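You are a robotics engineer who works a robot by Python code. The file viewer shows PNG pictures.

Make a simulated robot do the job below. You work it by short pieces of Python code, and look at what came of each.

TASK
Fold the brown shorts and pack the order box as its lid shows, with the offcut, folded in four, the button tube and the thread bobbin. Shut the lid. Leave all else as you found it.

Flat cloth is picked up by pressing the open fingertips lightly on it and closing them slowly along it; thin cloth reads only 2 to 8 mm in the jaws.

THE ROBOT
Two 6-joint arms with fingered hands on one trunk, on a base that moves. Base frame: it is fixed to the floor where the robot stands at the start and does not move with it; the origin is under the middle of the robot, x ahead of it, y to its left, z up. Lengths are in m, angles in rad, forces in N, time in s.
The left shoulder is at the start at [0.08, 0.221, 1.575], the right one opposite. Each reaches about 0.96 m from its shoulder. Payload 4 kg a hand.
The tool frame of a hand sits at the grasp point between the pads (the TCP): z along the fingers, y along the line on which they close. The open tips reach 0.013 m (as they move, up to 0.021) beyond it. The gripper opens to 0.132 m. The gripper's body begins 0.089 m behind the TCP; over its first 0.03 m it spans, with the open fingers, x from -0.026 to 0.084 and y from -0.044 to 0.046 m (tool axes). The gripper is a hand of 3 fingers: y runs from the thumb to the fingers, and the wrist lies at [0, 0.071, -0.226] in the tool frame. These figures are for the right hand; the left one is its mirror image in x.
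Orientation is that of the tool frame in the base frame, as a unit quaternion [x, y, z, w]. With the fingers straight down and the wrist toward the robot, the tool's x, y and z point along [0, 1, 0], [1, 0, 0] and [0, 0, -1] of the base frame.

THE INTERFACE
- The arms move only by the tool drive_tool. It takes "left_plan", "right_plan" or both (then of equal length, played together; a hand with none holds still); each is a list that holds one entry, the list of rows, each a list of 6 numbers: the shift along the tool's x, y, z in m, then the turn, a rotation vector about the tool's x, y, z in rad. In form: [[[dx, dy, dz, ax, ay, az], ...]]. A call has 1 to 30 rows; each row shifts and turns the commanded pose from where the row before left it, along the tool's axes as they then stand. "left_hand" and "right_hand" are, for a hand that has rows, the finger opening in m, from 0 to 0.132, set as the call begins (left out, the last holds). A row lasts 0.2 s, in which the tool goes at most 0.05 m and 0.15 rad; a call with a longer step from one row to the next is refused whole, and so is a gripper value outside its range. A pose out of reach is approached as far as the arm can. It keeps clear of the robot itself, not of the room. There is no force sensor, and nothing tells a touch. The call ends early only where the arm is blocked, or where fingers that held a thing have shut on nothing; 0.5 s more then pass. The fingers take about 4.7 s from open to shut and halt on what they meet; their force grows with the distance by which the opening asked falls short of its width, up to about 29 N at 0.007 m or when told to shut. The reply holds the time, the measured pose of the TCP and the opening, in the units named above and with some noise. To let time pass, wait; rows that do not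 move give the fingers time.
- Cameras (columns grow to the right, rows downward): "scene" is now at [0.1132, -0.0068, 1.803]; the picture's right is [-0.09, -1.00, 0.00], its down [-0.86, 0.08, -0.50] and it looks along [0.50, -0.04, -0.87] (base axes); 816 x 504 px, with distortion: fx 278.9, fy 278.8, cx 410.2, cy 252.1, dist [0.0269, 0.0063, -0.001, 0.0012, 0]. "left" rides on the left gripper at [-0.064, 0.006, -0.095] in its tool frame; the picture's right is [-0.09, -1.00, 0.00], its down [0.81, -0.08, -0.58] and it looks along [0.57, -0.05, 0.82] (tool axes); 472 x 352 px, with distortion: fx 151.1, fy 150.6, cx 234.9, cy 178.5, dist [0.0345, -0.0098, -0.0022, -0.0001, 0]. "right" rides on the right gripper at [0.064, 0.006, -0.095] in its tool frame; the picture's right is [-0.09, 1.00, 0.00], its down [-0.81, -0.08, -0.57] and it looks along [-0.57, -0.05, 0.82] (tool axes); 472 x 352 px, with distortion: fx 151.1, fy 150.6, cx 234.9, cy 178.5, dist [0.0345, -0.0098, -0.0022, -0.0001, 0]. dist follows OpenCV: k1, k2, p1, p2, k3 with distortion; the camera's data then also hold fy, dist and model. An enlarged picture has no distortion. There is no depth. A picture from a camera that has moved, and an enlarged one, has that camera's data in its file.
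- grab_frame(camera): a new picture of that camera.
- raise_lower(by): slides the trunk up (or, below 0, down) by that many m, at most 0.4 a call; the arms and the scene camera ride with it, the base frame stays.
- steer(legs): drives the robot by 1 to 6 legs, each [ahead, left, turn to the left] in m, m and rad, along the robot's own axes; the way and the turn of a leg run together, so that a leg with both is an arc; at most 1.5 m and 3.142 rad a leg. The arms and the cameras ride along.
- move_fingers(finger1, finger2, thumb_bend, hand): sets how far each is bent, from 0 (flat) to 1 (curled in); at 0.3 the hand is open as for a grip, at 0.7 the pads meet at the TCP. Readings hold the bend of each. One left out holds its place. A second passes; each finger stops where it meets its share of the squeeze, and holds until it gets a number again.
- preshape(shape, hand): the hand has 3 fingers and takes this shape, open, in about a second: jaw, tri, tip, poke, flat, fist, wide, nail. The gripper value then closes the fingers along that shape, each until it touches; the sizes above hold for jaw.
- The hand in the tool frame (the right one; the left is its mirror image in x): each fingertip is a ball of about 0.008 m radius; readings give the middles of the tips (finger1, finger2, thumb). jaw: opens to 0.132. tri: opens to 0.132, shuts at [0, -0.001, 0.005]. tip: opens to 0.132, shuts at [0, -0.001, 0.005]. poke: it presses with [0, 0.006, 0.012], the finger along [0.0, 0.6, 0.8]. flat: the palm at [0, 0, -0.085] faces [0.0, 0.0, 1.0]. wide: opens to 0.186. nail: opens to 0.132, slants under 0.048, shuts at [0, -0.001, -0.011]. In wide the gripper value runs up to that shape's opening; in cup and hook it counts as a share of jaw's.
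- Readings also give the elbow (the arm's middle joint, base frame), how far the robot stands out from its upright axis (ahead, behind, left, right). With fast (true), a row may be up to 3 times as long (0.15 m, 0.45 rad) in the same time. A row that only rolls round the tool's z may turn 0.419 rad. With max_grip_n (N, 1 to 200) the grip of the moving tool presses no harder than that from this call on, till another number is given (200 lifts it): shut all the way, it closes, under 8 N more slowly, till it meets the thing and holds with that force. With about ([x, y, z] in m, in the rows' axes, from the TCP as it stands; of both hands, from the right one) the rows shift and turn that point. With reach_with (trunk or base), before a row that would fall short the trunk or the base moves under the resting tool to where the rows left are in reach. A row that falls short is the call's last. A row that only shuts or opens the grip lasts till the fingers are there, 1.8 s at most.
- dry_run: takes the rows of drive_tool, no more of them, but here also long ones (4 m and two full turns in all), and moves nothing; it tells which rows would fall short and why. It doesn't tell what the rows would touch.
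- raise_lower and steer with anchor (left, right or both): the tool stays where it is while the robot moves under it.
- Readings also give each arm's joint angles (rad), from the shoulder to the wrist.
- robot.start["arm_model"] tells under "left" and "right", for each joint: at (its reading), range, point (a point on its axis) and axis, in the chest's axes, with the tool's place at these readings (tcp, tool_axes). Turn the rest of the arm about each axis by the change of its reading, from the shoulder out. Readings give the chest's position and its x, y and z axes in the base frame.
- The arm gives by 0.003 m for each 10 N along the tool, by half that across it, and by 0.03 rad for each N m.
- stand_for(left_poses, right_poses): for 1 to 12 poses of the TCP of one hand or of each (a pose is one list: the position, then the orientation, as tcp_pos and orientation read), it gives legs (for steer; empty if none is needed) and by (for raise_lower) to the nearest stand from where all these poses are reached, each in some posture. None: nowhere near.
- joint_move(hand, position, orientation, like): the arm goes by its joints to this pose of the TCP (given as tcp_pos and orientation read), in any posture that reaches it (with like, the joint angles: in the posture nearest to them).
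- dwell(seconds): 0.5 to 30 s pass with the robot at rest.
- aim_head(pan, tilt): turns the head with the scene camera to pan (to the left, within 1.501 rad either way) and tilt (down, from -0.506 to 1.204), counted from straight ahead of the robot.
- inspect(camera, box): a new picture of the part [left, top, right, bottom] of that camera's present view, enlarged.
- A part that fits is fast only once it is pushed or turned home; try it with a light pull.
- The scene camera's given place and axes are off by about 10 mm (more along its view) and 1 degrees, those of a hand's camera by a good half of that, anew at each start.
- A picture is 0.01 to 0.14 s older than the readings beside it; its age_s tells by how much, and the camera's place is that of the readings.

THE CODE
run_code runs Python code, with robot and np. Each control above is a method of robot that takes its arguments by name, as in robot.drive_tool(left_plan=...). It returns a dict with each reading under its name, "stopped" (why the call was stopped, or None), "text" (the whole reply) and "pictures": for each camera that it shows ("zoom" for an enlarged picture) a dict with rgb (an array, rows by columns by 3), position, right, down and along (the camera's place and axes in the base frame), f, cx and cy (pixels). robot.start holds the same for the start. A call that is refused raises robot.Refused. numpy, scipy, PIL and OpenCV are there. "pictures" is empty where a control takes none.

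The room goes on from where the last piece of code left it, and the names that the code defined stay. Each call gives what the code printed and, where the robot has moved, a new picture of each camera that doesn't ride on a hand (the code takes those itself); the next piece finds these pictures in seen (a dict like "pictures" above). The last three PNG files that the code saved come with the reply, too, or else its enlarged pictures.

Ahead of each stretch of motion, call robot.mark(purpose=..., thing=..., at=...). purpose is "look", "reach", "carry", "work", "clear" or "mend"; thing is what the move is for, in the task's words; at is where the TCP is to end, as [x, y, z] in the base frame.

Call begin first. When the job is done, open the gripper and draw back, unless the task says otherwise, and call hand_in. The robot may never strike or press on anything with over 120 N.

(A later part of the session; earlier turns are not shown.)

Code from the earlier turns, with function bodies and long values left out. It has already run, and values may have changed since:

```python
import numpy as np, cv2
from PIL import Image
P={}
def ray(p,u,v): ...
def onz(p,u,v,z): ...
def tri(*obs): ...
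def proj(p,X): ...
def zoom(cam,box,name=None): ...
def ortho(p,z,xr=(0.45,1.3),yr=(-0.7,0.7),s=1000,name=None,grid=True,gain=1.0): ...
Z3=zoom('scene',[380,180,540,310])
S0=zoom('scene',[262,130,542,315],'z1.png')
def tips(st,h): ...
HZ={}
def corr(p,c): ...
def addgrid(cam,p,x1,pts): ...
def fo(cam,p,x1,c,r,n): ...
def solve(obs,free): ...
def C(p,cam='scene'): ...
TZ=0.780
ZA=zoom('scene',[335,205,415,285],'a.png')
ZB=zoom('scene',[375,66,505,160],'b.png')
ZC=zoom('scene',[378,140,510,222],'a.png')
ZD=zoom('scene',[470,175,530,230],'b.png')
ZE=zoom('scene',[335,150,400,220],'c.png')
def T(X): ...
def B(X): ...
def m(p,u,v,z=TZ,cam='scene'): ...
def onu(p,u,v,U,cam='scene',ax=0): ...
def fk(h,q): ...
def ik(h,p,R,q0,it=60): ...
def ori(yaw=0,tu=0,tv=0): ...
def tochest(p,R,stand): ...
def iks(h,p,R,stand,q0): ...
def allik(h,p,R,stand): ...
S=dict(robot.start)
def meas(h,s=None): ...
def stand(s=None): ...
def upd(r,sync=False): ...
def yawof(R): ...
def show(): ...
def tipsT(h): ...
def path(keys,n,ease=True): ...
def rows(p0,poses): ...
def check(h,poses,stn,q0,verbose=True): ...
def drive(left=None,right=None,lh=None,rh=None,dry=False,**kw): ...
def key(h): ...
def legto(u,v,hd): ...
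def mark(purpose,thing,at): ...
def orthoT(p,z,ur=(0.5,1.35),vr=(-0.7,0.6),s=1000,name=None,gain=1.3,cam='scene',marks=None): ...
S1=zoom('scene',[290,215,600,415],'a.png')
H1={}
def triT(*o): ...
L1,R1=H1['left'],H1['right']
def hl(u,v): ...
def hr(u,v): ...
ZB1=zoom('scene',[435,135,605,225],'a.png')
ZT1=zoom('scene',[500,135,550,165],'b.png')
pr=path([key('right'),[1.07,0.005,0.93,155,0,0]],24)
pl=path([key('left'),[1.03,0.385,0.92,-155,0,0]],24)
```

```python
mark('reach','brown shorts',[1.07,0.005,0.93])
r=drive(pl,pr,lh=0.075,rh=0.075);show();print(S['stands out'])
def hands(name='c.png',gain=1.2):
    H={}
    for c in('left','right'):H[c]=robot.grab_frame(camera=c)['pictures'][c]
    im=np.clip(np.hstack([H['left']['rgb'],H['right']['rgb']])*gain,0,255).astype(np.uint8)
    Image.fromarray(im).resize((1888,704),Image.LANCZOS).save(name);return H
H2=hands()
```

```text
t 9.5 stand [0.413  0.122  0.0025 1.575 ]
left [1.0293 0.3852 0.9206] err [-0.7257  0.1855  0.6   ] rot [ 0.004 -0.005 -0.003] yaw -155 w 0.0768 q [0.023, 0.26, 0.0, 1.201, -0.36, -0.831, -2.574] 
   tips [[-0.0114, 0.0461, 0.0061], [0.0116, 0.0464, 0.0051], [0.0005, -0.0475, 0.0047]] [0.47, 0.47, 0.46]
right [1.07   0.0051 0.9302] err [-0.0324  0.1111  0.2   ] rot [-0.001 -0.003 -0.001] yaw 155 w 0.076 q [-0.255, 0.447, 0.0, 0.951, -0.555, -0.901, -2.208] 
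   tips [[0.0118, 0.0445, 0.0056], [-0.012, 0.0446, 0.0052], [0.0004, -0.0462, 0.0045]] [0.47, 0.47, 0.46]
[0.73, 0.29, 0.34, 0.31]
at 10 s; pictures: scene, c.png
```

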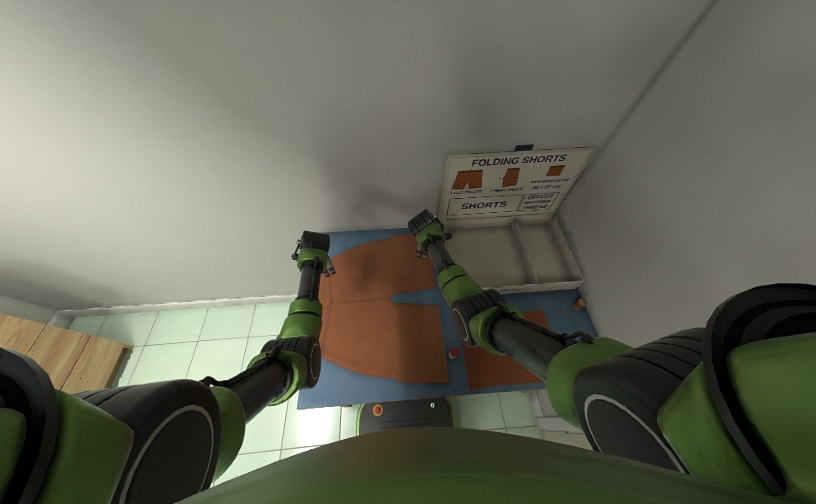

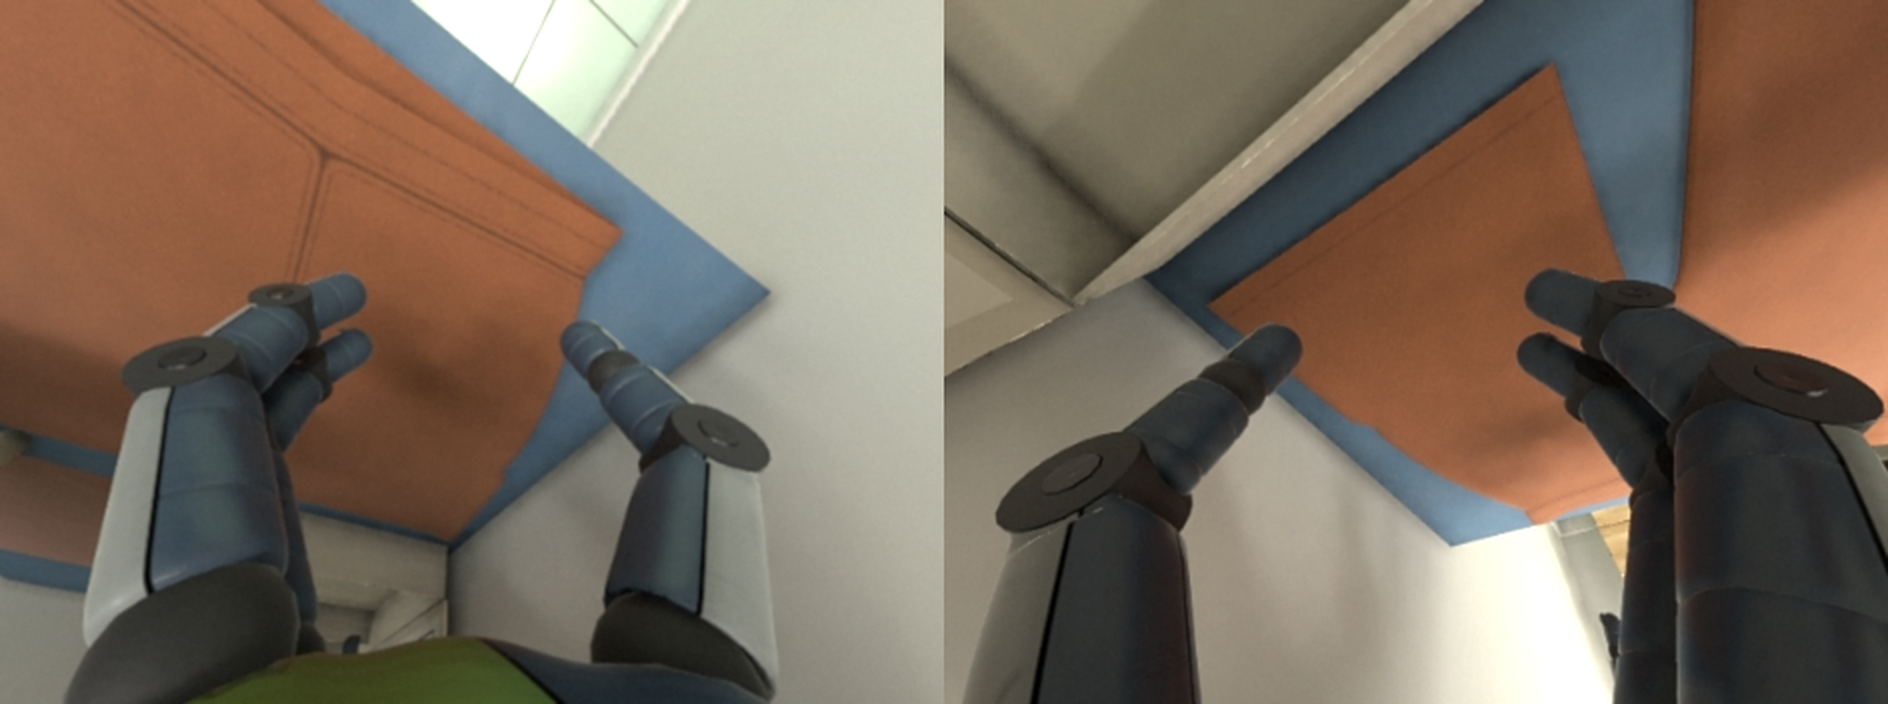

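```python
def toolpt(p,h,u,v,x,s=None):
    o,d=ray(C(p,h),u,v);P_,R_=meas(h,s);o=R_.T@(T(o)-P_);d=R_.T@T(d);return o+d*(x-o[0])/d[0]
R2=H2['right'];L2=H2['left']
f=lambda u,v:((u-944)/2-.25,v/2-.25)
for x in(0.008,0.011,0.014):
    print(x,'thumb knuckle centre',toolpt(R2,'right',*f(1072,472),x),'outer',toolpt(R2,'right',*f(996,515),x),'inner',toolpt(R2,'right',*f(1145,447),x),'dip',toolpt(R2,'right',*f(1222,378),x))
    print('   finger knuckle',toolpt(R2,'right',*f(1792,376),x+.012),toolpt(R2,'right',*f(1884,410),x+.012),'dip',toolpt(R2,'right',*f(1635,292),x+.012))
print('tips',toolpt(R2,'right',*f(1277,348),0),toolpt(R2,'right',*f(1550,292),0.012))
print('hem corner',triT((R2,'right',*f(1208,304)),(ZE,'scene',481,137),(S1,'scene',369,40)))
print('hem inner corner',triT((R2,'right',*f(1555,65)),(ZE,'scene',523,441),(S1,'scene',388,184)))
print('waist corner',triT((L2,'left',622/2-.25,234/2-.25),(S0,'scene',82,180)))
print('table corner',triT((L2,'left',770/2-.25,292/2-.25),(S1,'scene',89,44),hl(62,272)))
a=orthoT(L2,TZ+.005,ur=(0.9,1.3),vr=(0.2,0.55),s=2000,cam='left');b=orthoT(R2,TZ+.005,ur=(0.9,1.3),vr=(-0.15,0.2),s=2000,cam='right')
Image.fromarray(np.hstack([a,b])).save('a.png')
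# wall corner line from the two stands
for (u,v) in[(770,0),(700,185)]:
    print('wall corner',[onu(ZB,u,v,U) for U in(1.275,1.28,1.29)])
print([onu(ZB1,816,75,U) for U in(1.275,1.28,1.29)])
```

```text
0.008 thumb knuckle centre [ 0.008  -0.0597 -0.0487] outer [ 0.008  -0.0656 -0.0564] inner [ 0.008  -0.0496 -0.0439] dip [ 0.008  -0.0454 -0.0231]
   finger knuckle [ 0.02    0.0573 -0.0493] [ 0.02    0.0613 -0.0565] dip [ 0.02    0.0538 -0.0187]
0.011 thumb knuckle centre [ 0.011  -0.0552 -0.0511] outer [ 0.011  -0.0607 -0.0582] inner [ 0.011  -0.0458 -0.0466] dip [ 0.011  -0.0419 -0.0272]
   finger knuckle [ 0.023   0.0526 -0.0525] [ 0.023   0.0562 -0.059 ] dip [ 0.023   0.0494 -0.0247]
0.014 thumb knuckle centre [ 0.014  -0.0507 -0.0534] outer [ 0.014  -0.0558 -0.06  ] inner [ 0.014  -0.042  -0.0493] dip [ 0.014  -0.0383 -0.0313]
   finger knuckle [ 0.026   0.0479 -0.0556] [ 0.026   0.0511 -0.0614] dip [ 0.026   0.045  -0.0307]
tips [ 0.     -0.0438  0.0025] [0.012  0.0443 0.0024]
hem corner (array([ 1.2383, -0.03  ,  0.789 ]), array([1.5, 0.9, 0.8]))
hem inner corner (array([ 0.9592, -0.0295,  0.7843]), array([1.3, 1. , 1.2]))
waist corner (array([1.1253, 0.4478, 0.7846]), array([1.9, 1.9]))
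table corner (array([1.272 , 0.4743, 0.7776]), array([1.4, 1. , 2.4]))
wall corner [array([ 1.275 , -0.6083,  1.2271]), array([ 1.28  , -0.6109,  1.2245]), array([ 1.29  , -0.616 ,  1.2193])]
wall corner [array([ 1.275 , -0.5928,  1.0833]), array([ 1.28  , -0.5953,  1.0801]), array([ 1.29  , -0.6003,  1.0738])]
[array([ 1.275 , -0.61  ,  1.2006]), array([ 1.28  , -0.6148,  1.1965]), array([ 1.29  , -0.6244,  1.1882])]
at 10 s; pictures: a.png
```

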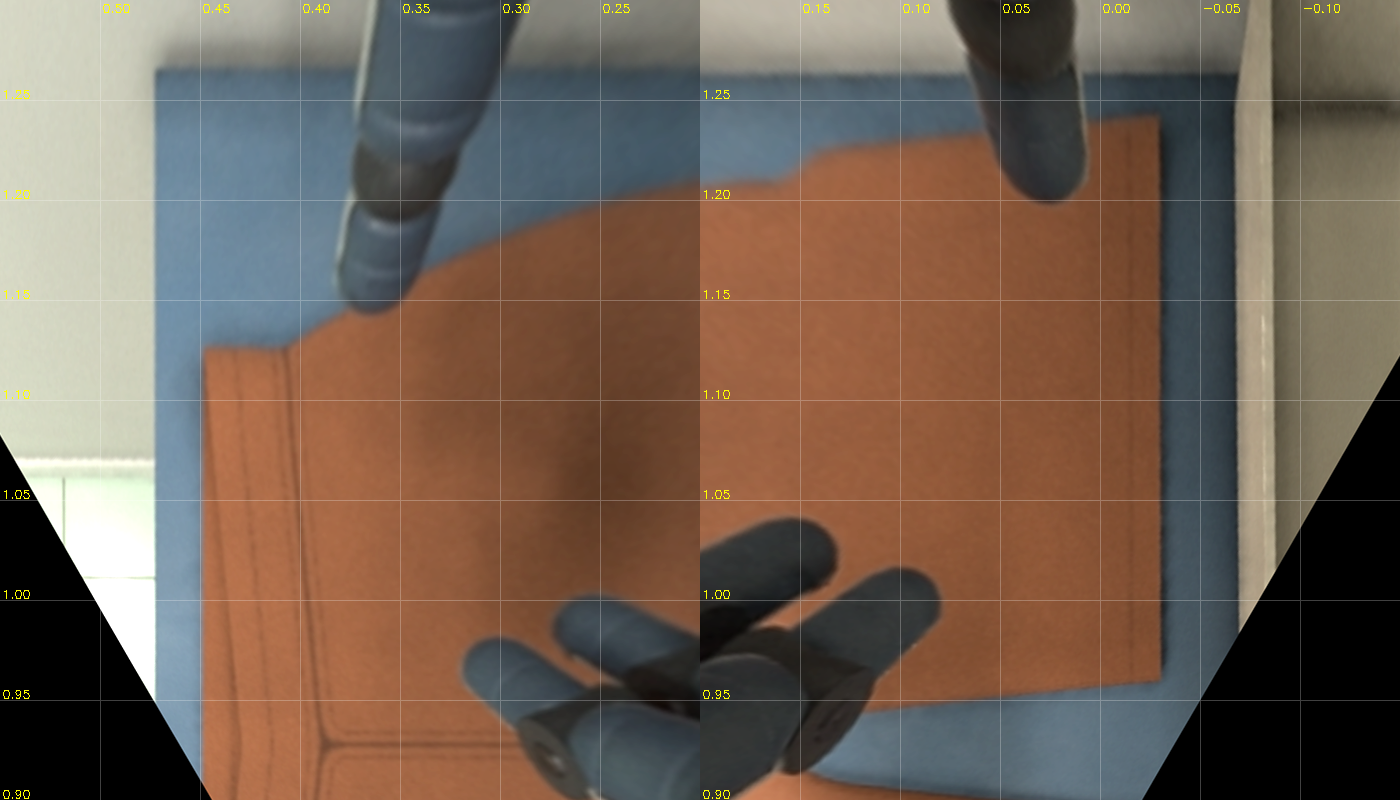

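```python
mark('reach','brown shorts',[1.206,0.010,0.82])
r=upd(robot.raise_lower(by=-0.285,anchor='both'),True);show()
pr=path([key('right'),[1.17,0.009,0.875,151,0,0],[1.206,0.010,0.815,150,0,0]],8);pl=path([key('left'),[1.08,0.392,0.87,-157,0,0],[1.095,0.394,0.815,-158,0,0]],8)
check('right',pr,stand(),S['right_joint angles']);check('left',pl,stand(),S['left_joint angles'])
r=drive(pl,pr,dry=True)
if 'every row is in reach' in r['text'] and not S['stopped']:
    r=drive(pl,pr,lh=0.05,rh=0.05);show();H3=hands()
```

```text
t 14.2 stand [0.413  0.122  0.0025 1.2905]
left [1.0294 0.385  0.9208] err [0. 0. 0.] rot [0. 0. 0.] yaw -155 w 0.0768 q [0.021, 0.4, 0.0, 1.861, -0.264, -1.597, -2.829] 
   tips [[-0.0114, 0.0461, 0.0061], [0.0116, 0.0464, 0.0051], [0.0005, -0.0475, 0.0047]] [0.47, 0.47, 0.46]
right [1.0702 0.0055 0.9304] err [0. 0. 0.] rot [0. 0. 0.] yaw 155 w 0.076 q [-0.255, 0.545, 0.0, 1.649, -0.426, -1.611, -2.592] 
   tips [[0.0118, 0.0445, 0.0056], [-0.012, 0.0446, 0.0052], [0.0004, -0.0462, 0.0045]] [0.47, 0.47, 0.46]
right maxerr 0.0001 bad [] margin [1.62 1.22 0.51 2.33 0.45 0.44] maxstep 0.17 qend [-0.22  0.94  0.    0.55 -0.54 -1.01 -2.22] elbow [ 0.81 -0.03  1.1 ] minz 1.00 wrist [1.14 0.05 1.04]
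left maxerr 0.0001 bad [] margin [1.82 1.56 0.77 2.61 0.45 0.17] maxstep 0.08 qend [ 0.04  0.45  0.    1.43 -0.23 -1.22 -2.8 ] elbow [0.69 0.35 0.97] minz 0.96 wrist [1.03 0.37 1.04]
every row is in reach
left fingertips at the last pose, as now bent (base frame): [[1.013, 0.472, 0.809], [1.024, 0.45, 0.809], [1.101, 0.503, 0.809]]
right fingertips at the last pose, as now bent (base frame): [[1.155, 0.116, 0.808], [1.165, 0.138, 0.808], [1.242, 0.088, 0.809]]
t 17.1 stand [0.413  0.122  0.0025 1.2906]
left [1.0946 0.3937 0.8143] err [-0.416  -0.3031 -0.7   ] rot [-0.004  0.005  0.007] yaw -158 w 0.0504 q [0.044, 0.454, 0.0, 1.44, -0.23, -1.236, -2.793] 
   tips [[-0.0127, 0.0322, 0.0052], [0.0117, 0.0326, 0.0051], [0.0004, -0.0343, 0.0041]] [0.55, 0.55, 0.55]
right [1.2058 0.0099 0.8141] err [-0.1942 -0.1317 -0.9   ] rot [-0.003  0.005  0.003] yaw 150 w 0.05 q [-0.216, 0.942, 0.0, 0.569, -0.532, -1.026, -2.238] 
   tips [[0.0127, 0.0334, 0.0052], [-0.0121, 0.0324, 0.0045], [0.0001, -0.0337, 0.0035]] [0.55, 0.55, 0.55]
at 17 s; pictures: scene, c.png
```

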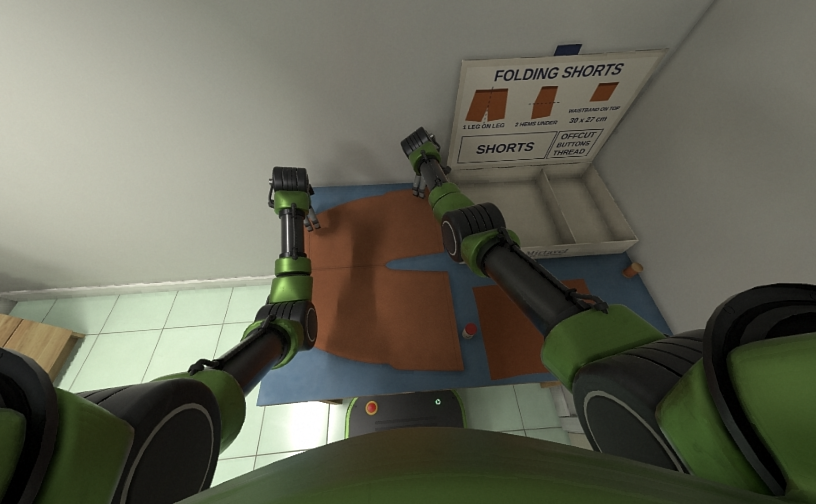

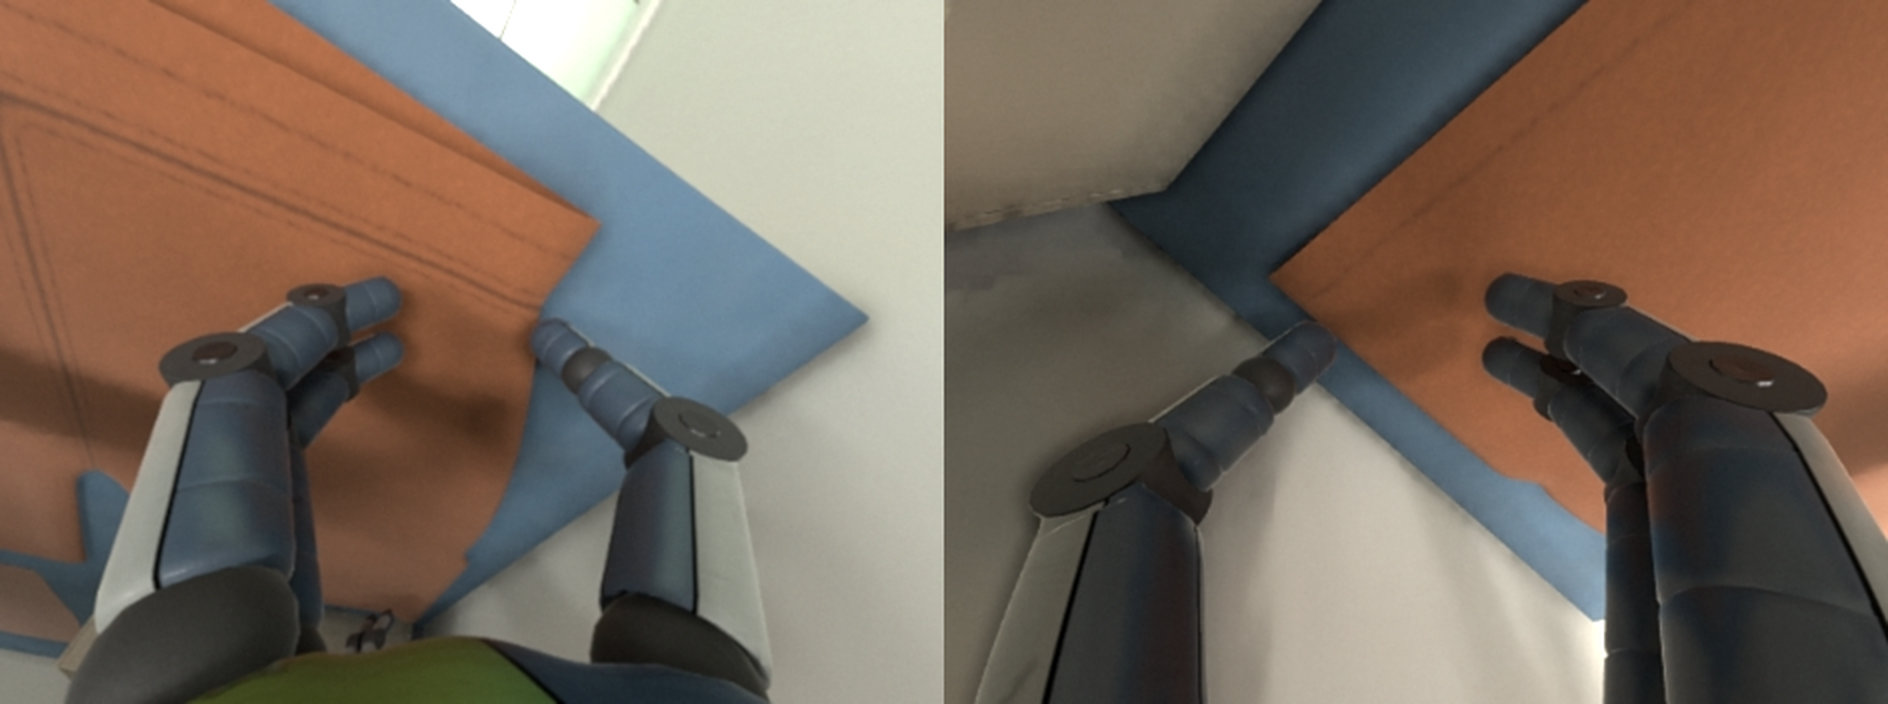

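```python
fL=lambda u,v:(u/2-.25,v/2-.25)
fR=lambda u,v:((u-944)/2-.25,v/2-.25)
print('hem corner',triT((R2,'right',*fR(1208,304)),(H3['right'],'right',*fR(1267,275)),(S1,'scene',369,40)))
print('waist corner',triT((L2,'left',*fL(622,234)),(H3['left'],'left',*fL(601,225))))
print('table corner',triT((L2,'left',*fL(770,292)),(H3['left'],'left',*fL(869,319)),(S1,'scene',89,44)))
print(tipsT('left'),tipsT('right'))
r=drive(path([key('left'),[1.095,0.394,0.7955,-158,0,0]],4),path([key('right'),[1.206,0.010,0.7955,150,0,0]],4));show();H4=hands()
```

```text
hem corner (array([ 1.2424, -0.0299,  0.7836]), array([1.2, 0.5, 1. ]))
waist corner (array([1.1308, 0.4475, 0.7764]), array([0.9, 0.9]))
table corner (array([1.2713, 0.4732, 0.7796]), array([0.1, 0.4, 0.3]))
[[1.0599 0.3931 0.8093]
 [1.0689 0.3704 0.8094]
 [1.1264 0.4064 0.81  ]] [[ 1.1705  0.0155  0.8091]
 [ 1.1837  0.0365  0.8096]
 [ 1.235  -0.007   0.8105]]
t 18.2 stand [0.413  0.122  0.0025 1.2907]
left [1.0944 0.3936 0.7962] err [-0.6234 -0.3865  0.7   ] rot [-0.004  0.005  0.007] yaw -158 w 0.0504 q [0.044, 0.445, 0.0, 1.398, -0.234, -1.189, -2.78] 
   tips [[-0.0127, 0.0322, 0.0052], [0.0117, 0.0326, 0.0051], [0.0004, -0.0343, 0.0041]] [0.55, 0.55, 0.55]
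right [1.2053 0.0099 0.7957] err [-0.6925 -0.091   0.2   ] rot [-0.002  0.008  0.003] yaw 150 w 0.05 q [-0.216, 0.981, 0.0, 0.436, -0.564, -0.948, -2.178] 
   tips [[0.0127, 0.0334, 0.0052], [-0.0117, 0.0325, 0.0043], [0.0001, -0.0337, 0.0035]] [0.55, 0.55, 0.55]
at 18 s; pictures: scene, c.png
```

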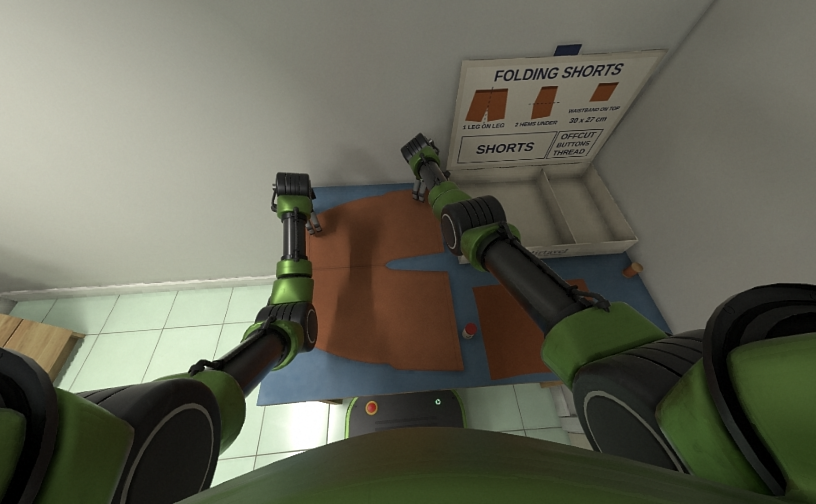

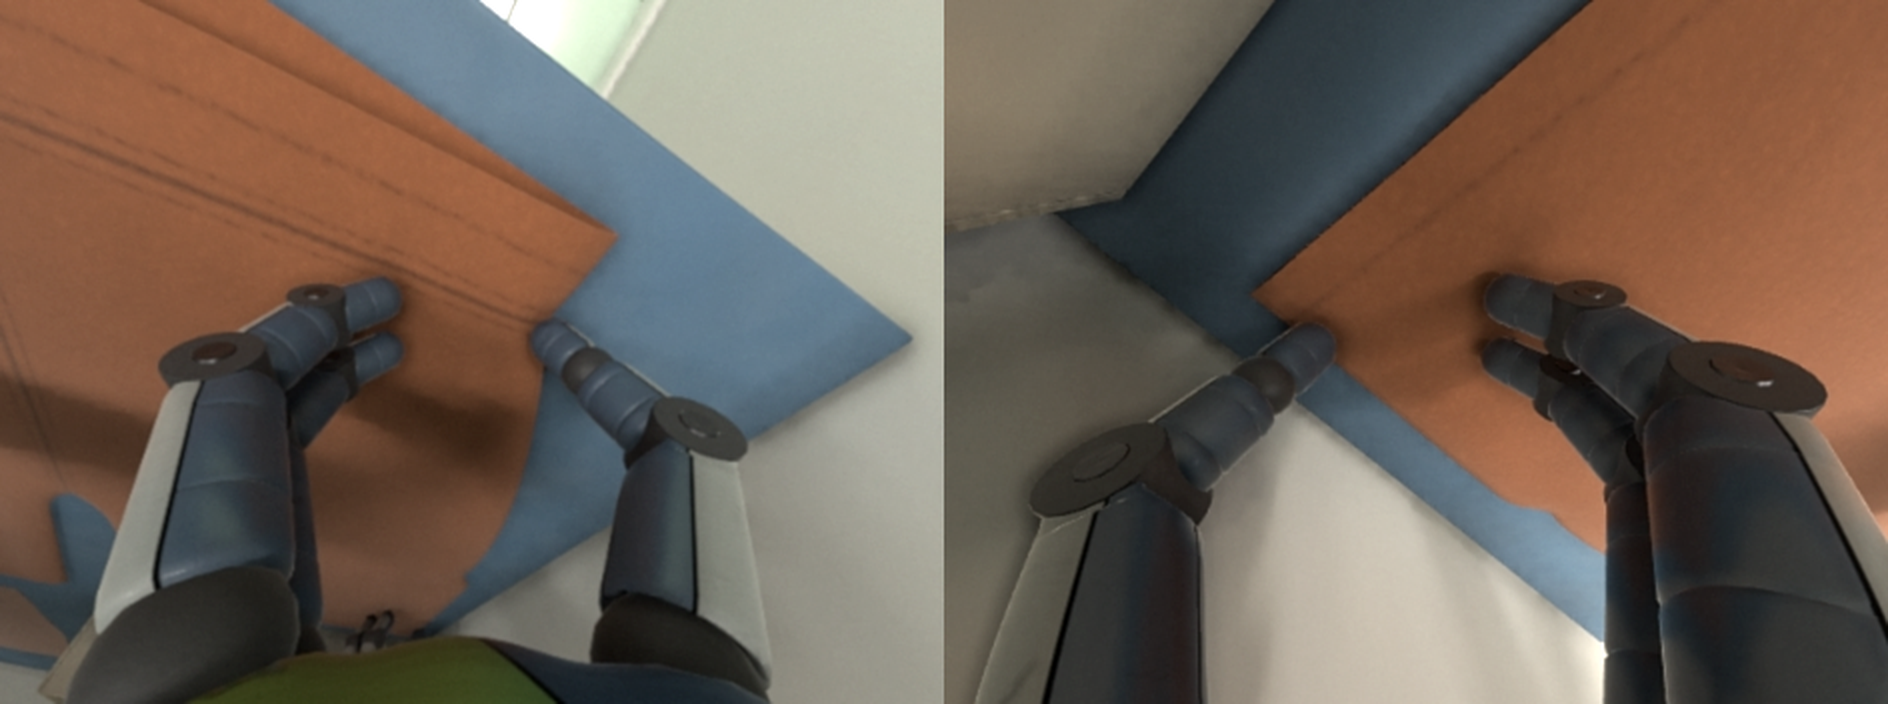

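```python
mark('work','brown shorts',[1.206,0.010,0.7925])
r=drive(path([key('left'),[1.095,0.394,0.792,-158,0,0]],2),path([key('right'),[1.206,0.010,0.7925,150,0,0]],2));show()
def hz(name='c.png',box=[150,100,320,228],gain=1.3):
    ims=[zoom(c,box)['rgb'] for c in('left','right')]
    im=np.clip(np.hstack(ims)*gain,0,255).astype(np.uint8)
    Image.fromarray(im).resize((1888,704),Image.LANCZOS).save(name)
hz()
```

```text
t 19.2 stand [0.4129 0.122  0.0025 1.2907]
left [1.0944 0.3936 0.7955] err [-0.6234 -0.3865  3.5   ] rot [-0.006  0.009  0.007] yaw -158 w 0.0504 q [0.044, 0.45, 0.0, 1.388, -0.232, -1.187, -2.78] 
   tips [[-0.0127, 0.0322, 0.0052], [0.0117, 0.0326, 0.0051], [0.0004, -0.0343, 0.0041]] [0.55, 0.55, 0.55]
right [1.2056 0.0099 0.7951] err [-0.3935 -0.1154  2.6   ] rot [0.001 0.007 0.003] yaw 150 w 0.0504 q [-0.215, 1.005, 0.0, 0.384, -0.571, -0.923, -2.162] 
   tips [[0.0127, 0.0334, 0.0052], [-0.012, 0.0328, 0.0048], [0.0001, -0.0337, 0.0035]] [0.55, 0.55, 0.55]
at 19 s; pictures: scene, c.png
```

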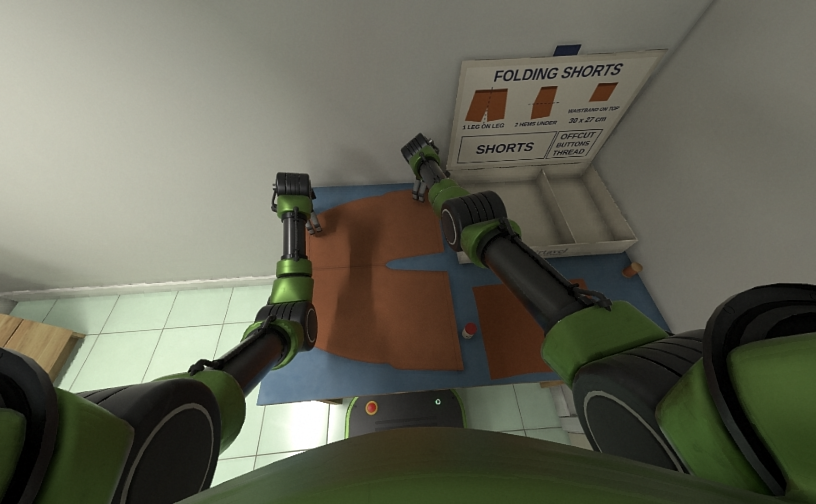

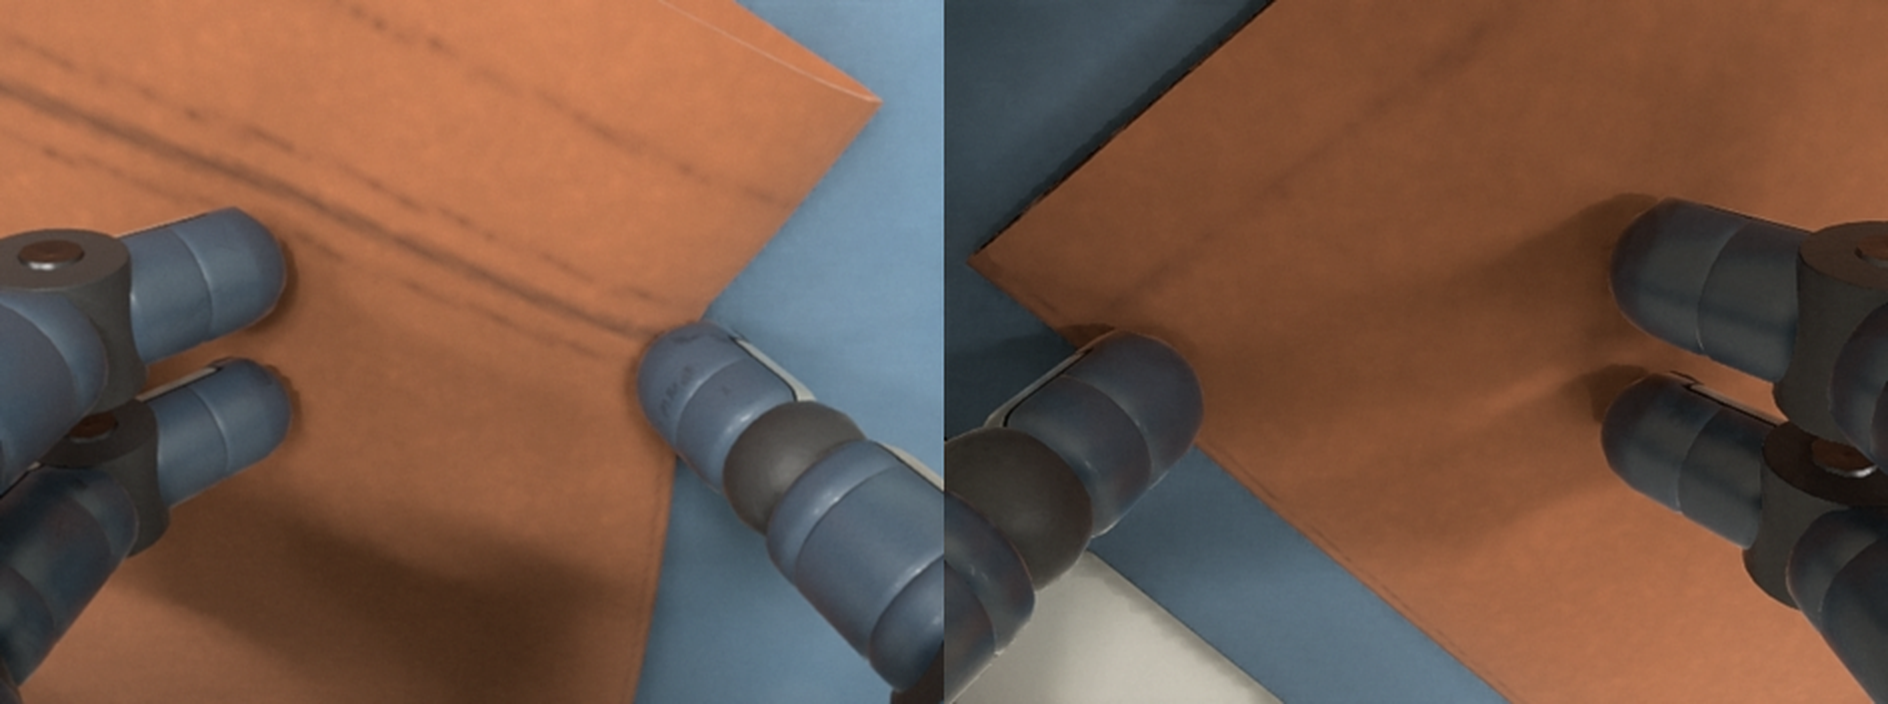

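```python
r=drive(path([key('left'),[1.095,0.394,0.7935,-158,0,0]],11),path([key('right'),[1.206,0.010,0.7935,150,0,0]],11),lh=0.0,rh=0.0);show();hz();H5=hands('b.png')
```

```text
t 23.9 stand [0.413  0.122  0.0025 1.2906]
left [1.0945 0.3927 0.7942] err [-0.4974 -1.2998  0.7   ] rot [-0.008  0.006  0.007] yaw -158 w 0.0132 q [0.044, 0.449, 0.0, 1.388, -0.232, -1.183, -2.777] 
   tips [[-0.0121, 0.0227, 0.0026], [0.0118, 0.022, 0.0029], [0.0004, 0.0043, -0.0006]] [0.62, 0.62, 0.73]
right [1.2053 0.0111 0.7944] err [-0.6945  1.1132  0.9   ] rot [0.001 0.007 0.   ] yaw 150 w 0.0092 q [-0.216, 1.005, 0.0, 0.38, -0.572, -0.923, -2.159] 
   tips [[0.0125, 0.0199, 0.0035], [-0.0123, 0.0194, 0.004], [-0.0002, 0.004, -0.0001]] [0.63, 0.64, 0.71]
at 24 s; pictures: scene, c.png, b.png
```

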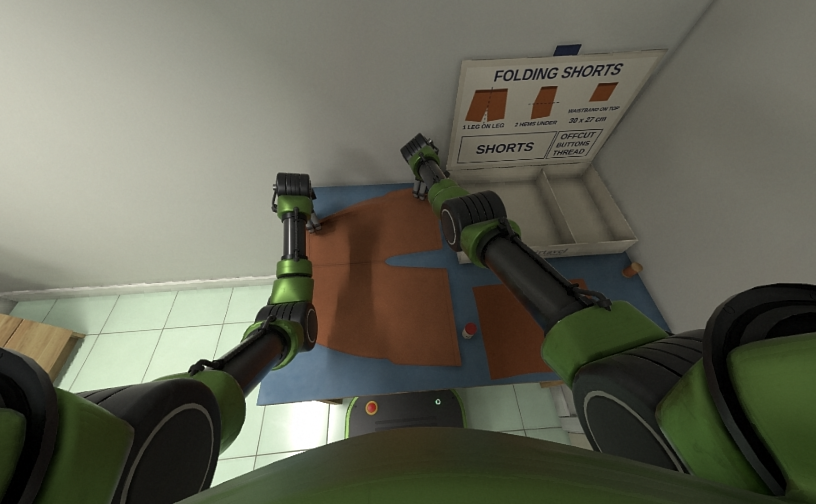

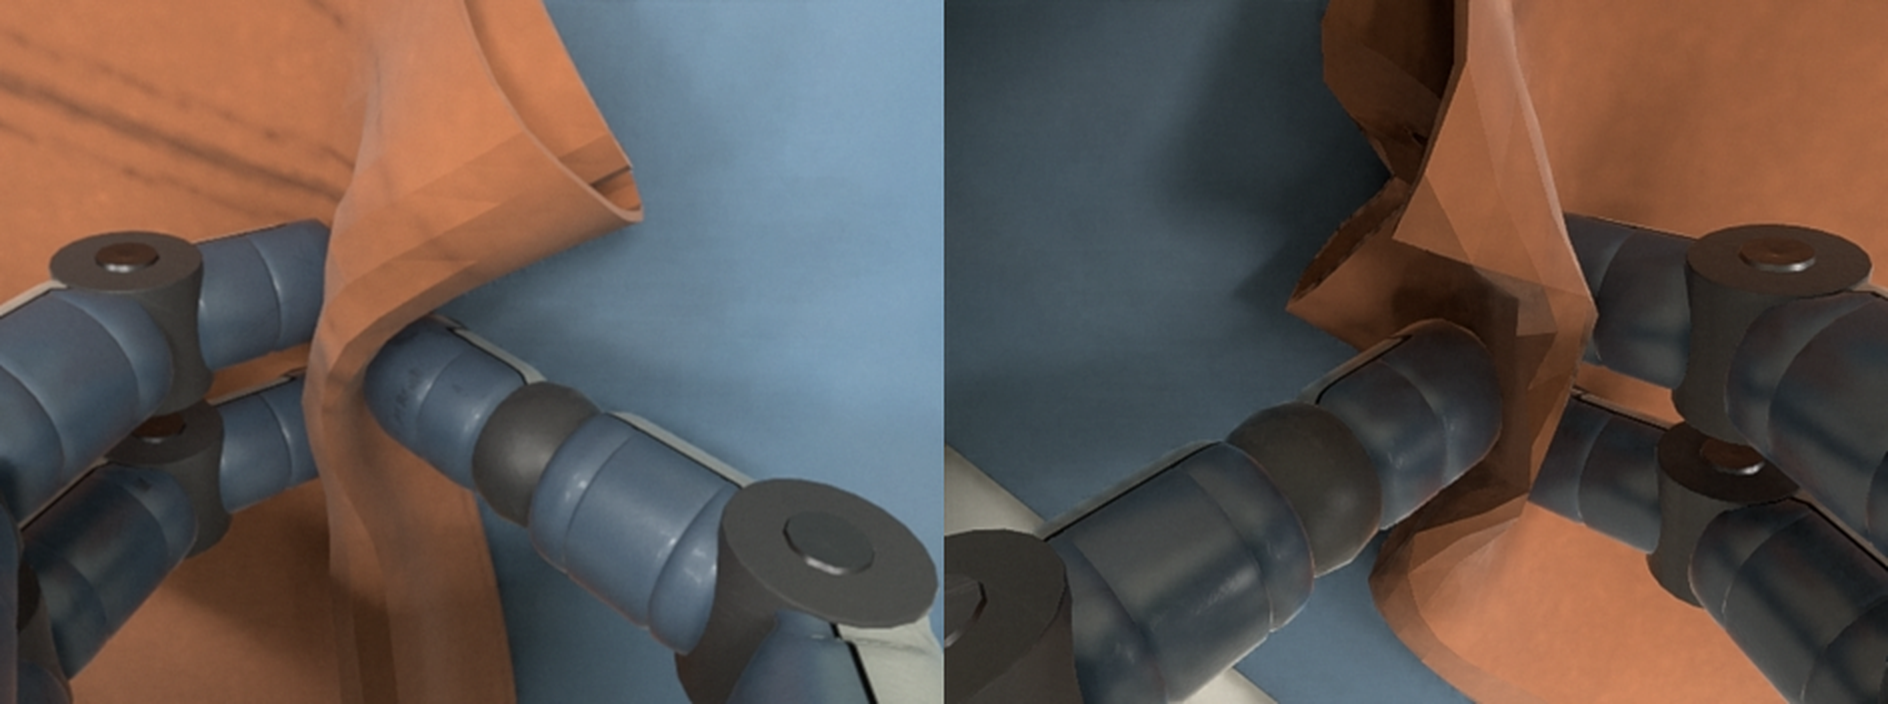

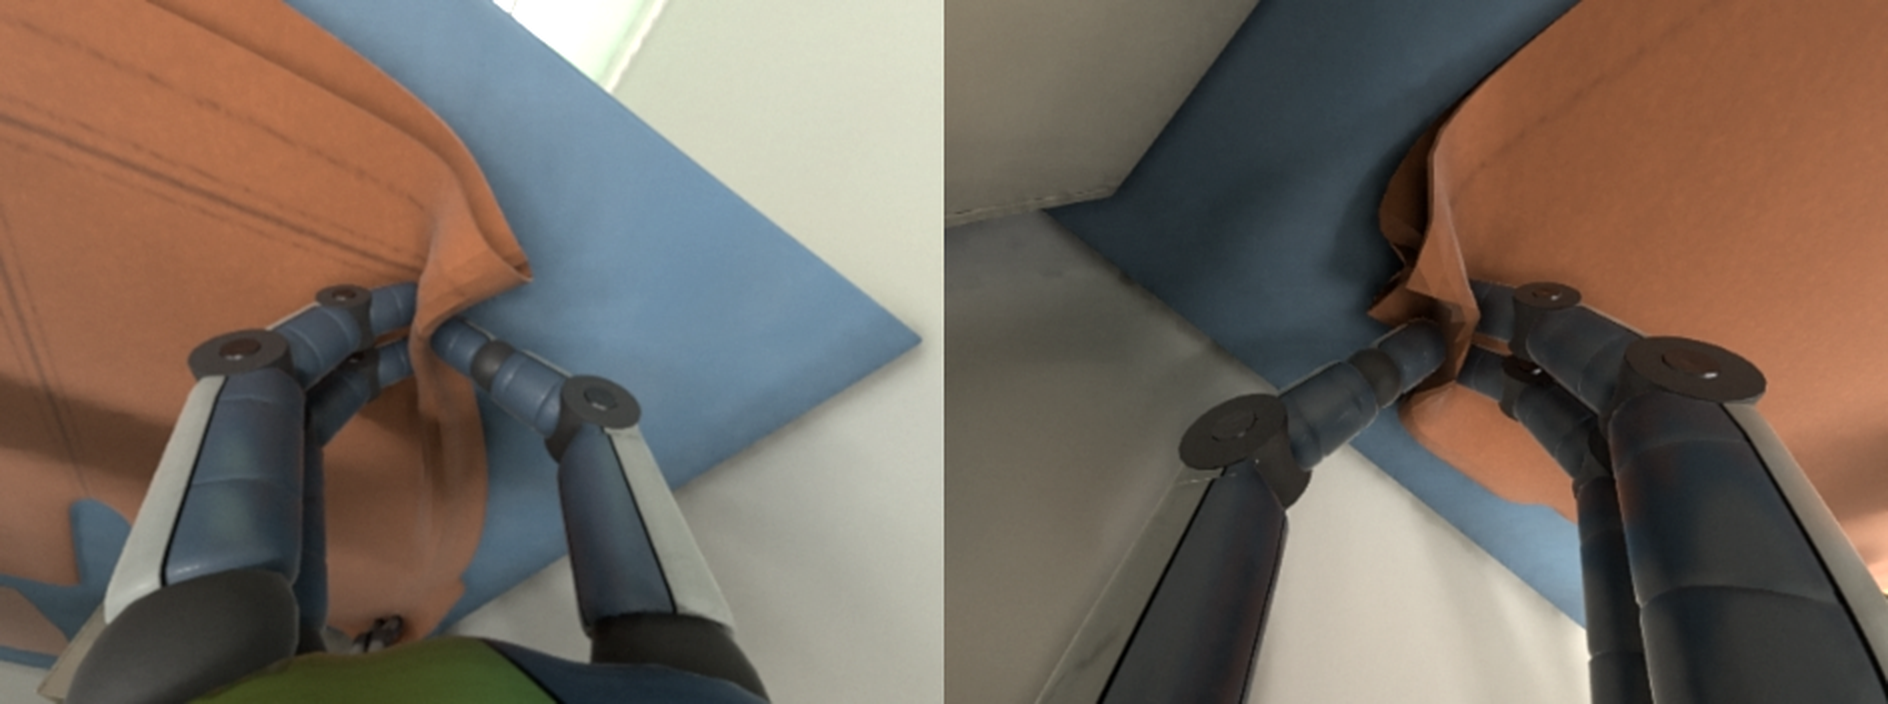

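```python
S2=zoom('scene',[250,175,520,400])
orthoT(S2,TZ+.004,ur=(0.55,1.3),vr=(-0.2,0.55),s=1400,name='a.png');print(tipsT('left'),tipsT('right'))
```

```text
[[1.0689 0.3952 0.7917]
 [1.0786 0.3734 0.7915]
 [1.0907 0.3907 0.7948]] [[1.1818 0.0102 0.7911]
 [1.1946 0.0315 0.7905]
 [1.2019 0.0133 0.7945]]
at 24 s; pictures: a.png
```

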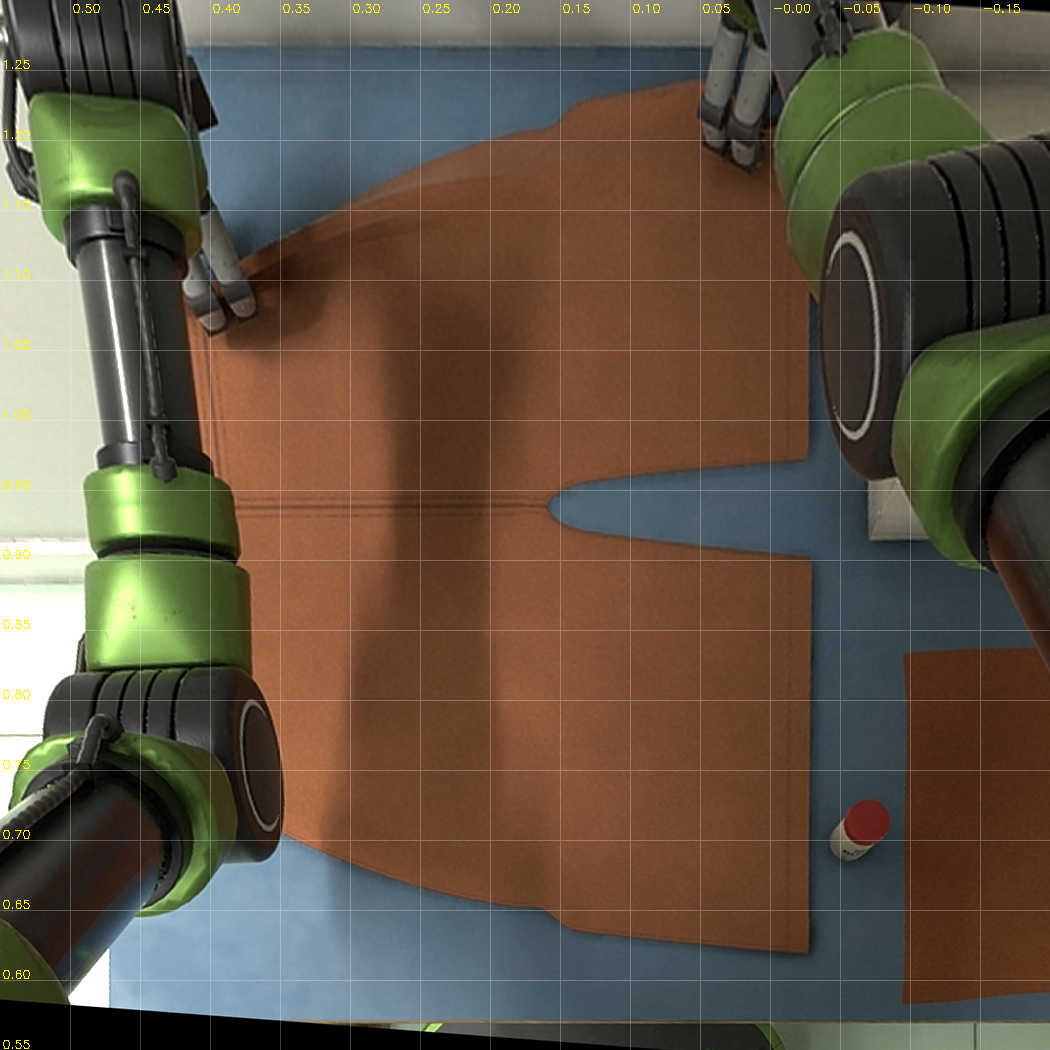

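```python
EO=np.array([0,0.012,0.010])
def viaE(keys,eo=EO):
    return [np.concatenate([np.array(k[:3])-ori(*k[3:])@eo,k[3:]]) for k in keys]
z0=0.785
kr=[key('right')]+viaE([[1.175,0.016,z0+0.04,150,2,0],[1.10,0.016,z0+0.125,152,8,0],[1.018,0.016,z0+0.19,154,14,0]])
kl=[key('left')]+viaE([[1.075,0.389,z0+0.025,-158,2,0],[1.05,0.389,z0+0.06,-158,8,0],[1.018,0.389,z0+0.088,-158,14,0]])
pr=path(kr,13);pl=path(kl,13)
qr,_=check('right',pr,stand(),S['right_joint angles']);ql,_=check('left',pl,stand(),S['left_joint angles'])
st2=(0.253,0.122,0,1.29)
kr2=viaE([[0.858,0.016,z0+0.19,154,14,0],[0.77,0.016,z0+0.125,157,25,0],[0.69,0.016,z0+0.025,160,36,0]])
kl2=viaE([[0.858,0.389,z0+0.088,-158,14,0],[0.825,0.389,z0+0.06,-159,25,0],[0.80,0.389,z0+0.025,-160,36,0]])
check('right',path(kr2,12),st2,qr);check('left',path(kl2,12),st2,ql)
mark('work','brown shorts',kr[-1])
r=drive(pl,pr);show();H=hands()
```

```text
right maxerr 0.0001 bad [] margin [1.54 1.18 0.39 2.29 0.4  0.43] maxstep 0.21 qend [-0.32  0.4   0.    2.01 -0.53 -1.61 -2.57] elbow [ 0.67 -0.04  0.96] minz 0.96 wrist [0.91 0.04 1.19]
left maxerr 0.0002 bad [] margin [1.81 1.34 0.6  2.63 0.75 0.19] maxstep 0.08 qend [ 0.06  0.19  0.    1.97 -0.21 -1.25 -2.81] elbow [0.6  0.35 0.93] minz 0.93 wrist [0.91 0.37 1.09]
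right maxerr 0.0000 bad [] margin [1.2  0.71 0.27 1.76 0.41 0.44] maxstep 0.11 qend [-0.67 -0.44  0.    2.21 -1.1  -1.01 -1.8 ] elbow [ 0.24 -0.18  0.93] minz 0.91 wrist [0.51 0.04 0.97]
left maxerr 0.0002 bad [] margin [1.77 0.89 0.46 2.6  0.78 0.19] maxstep 0.08 qend [ 0.09 -0.26  0.    2.08 -0.26 -0.54 -2.67] elbow [0.28 0.34 0.92] minz 0.91 wrist [0.62 0.37 0.97]
t 27.9 stand [0.413  0.122  0.0025 1.2906]
left [1.0262 0.393  0.8851] err [-0.1793 -0.5334 -0.2946] rot [-0.01   0.005  0.002] yaw -157 w 0.012 q [0.058, 0.195, 0.0, 1.97, -0.202, -1.262, -2.808] 
   tips [[-0.0117, 0.0219, 0.0037], [0.0116, 0.0214, 0.0035], [0.0004, 0.0043, -0.0006]] [0.62, 0.63, 0.72]
right [1.026  0.0101 0.9873] err [-0.0176 -0.6348 -0.0122] rot [ 0.002  0.01  -0.003] yaw 153 w 0.0084 q [-0.321, 0.408, 0.0, 2.011, -0.525, -1.623, -2.576] 
   tips [[0.0125, 0.0199, 0.0035], [-0.0123, 0.0194, 0.004], [-0.0002, 0.004, -0.0001]] [0.63, 0.64, 0.71]
at 28 s; pictures: scene, c.png
```

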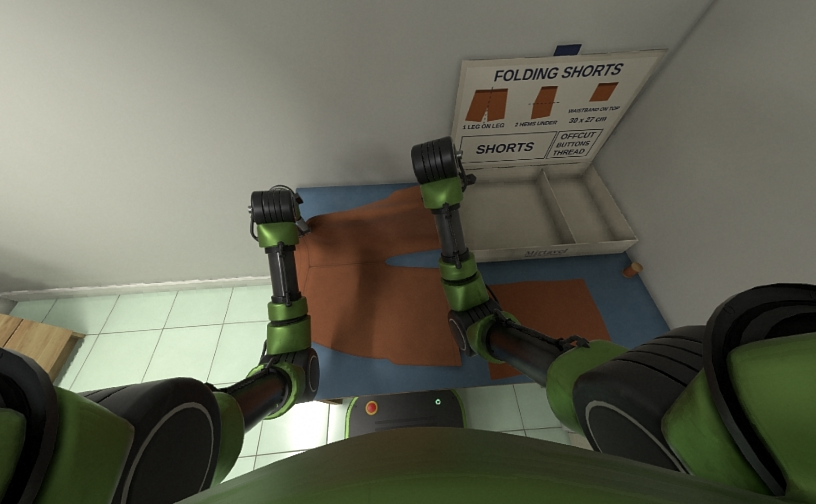

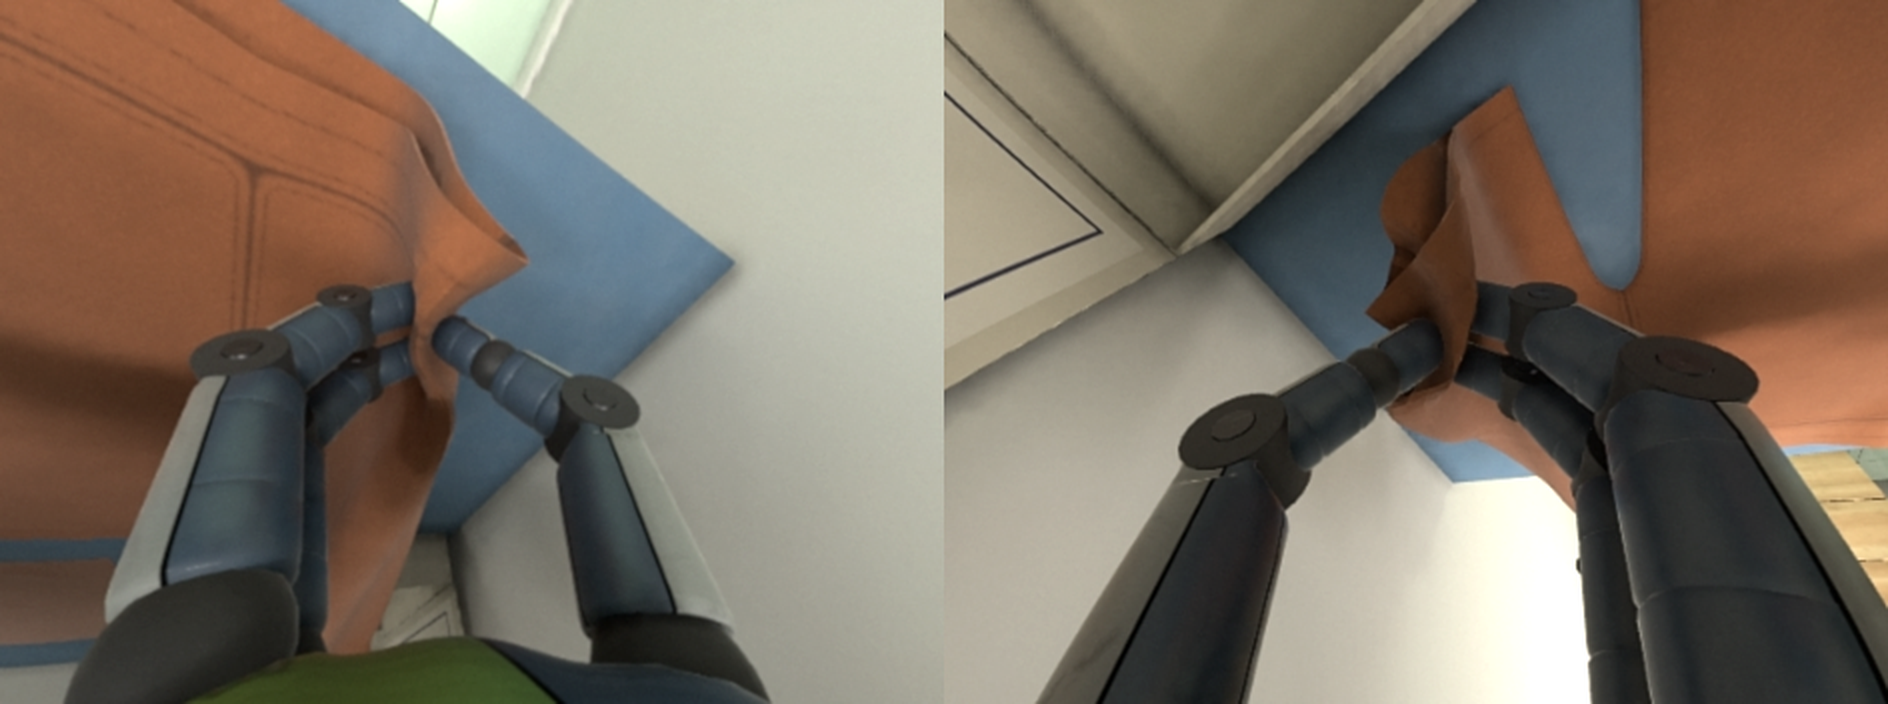

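```python
mark('work','brown shorts',kr2[0])
r=upd(robot.steer(legs=[[-0.16,0,0]]),True);show();H=hands()
S3=zoom('scene',[260,130,520,340])
orthoT(S3,TZ+.004,ur=(0.55,1.3),vr=(-0.2,0.55),s=1200,name='a.png');
```

```text
t 30.3 stand [0.2501 0.1242 0.0035 1.2906]
left [0.8669 0.3936 0.8851] err [0. 0. 0.] rot [0. 0. 0.] yaw -157 w 0.012 q [0.058, 0.195, 0.0, 1.97, -0.202, -1.262, -2.808] 
   tips [[-0.0117, 0.0219, 0.0037], [0.0116, 0.0214, 0.0035], [0.0004, 0.0043, -0.0006]] [0.62, 0.63, 0.72]
right [0.8677 0.0107 0.9867] err [0. 0. 0.] rot [0. 0. 0.] yaw 153 w 0.0084 q [-0.321, 0.405, 0.0, 2.012, -0.529, -1.616, -2.573] 
   tips [[0.0122, 0.0203, 0.0051], [-0.0123, 0.0194, 0.004], [-0.0002, 0.004, -0.0001]] [0.63, 0.64, 0.71]
at 30 s; pictures: scene, c.png, a.png
```

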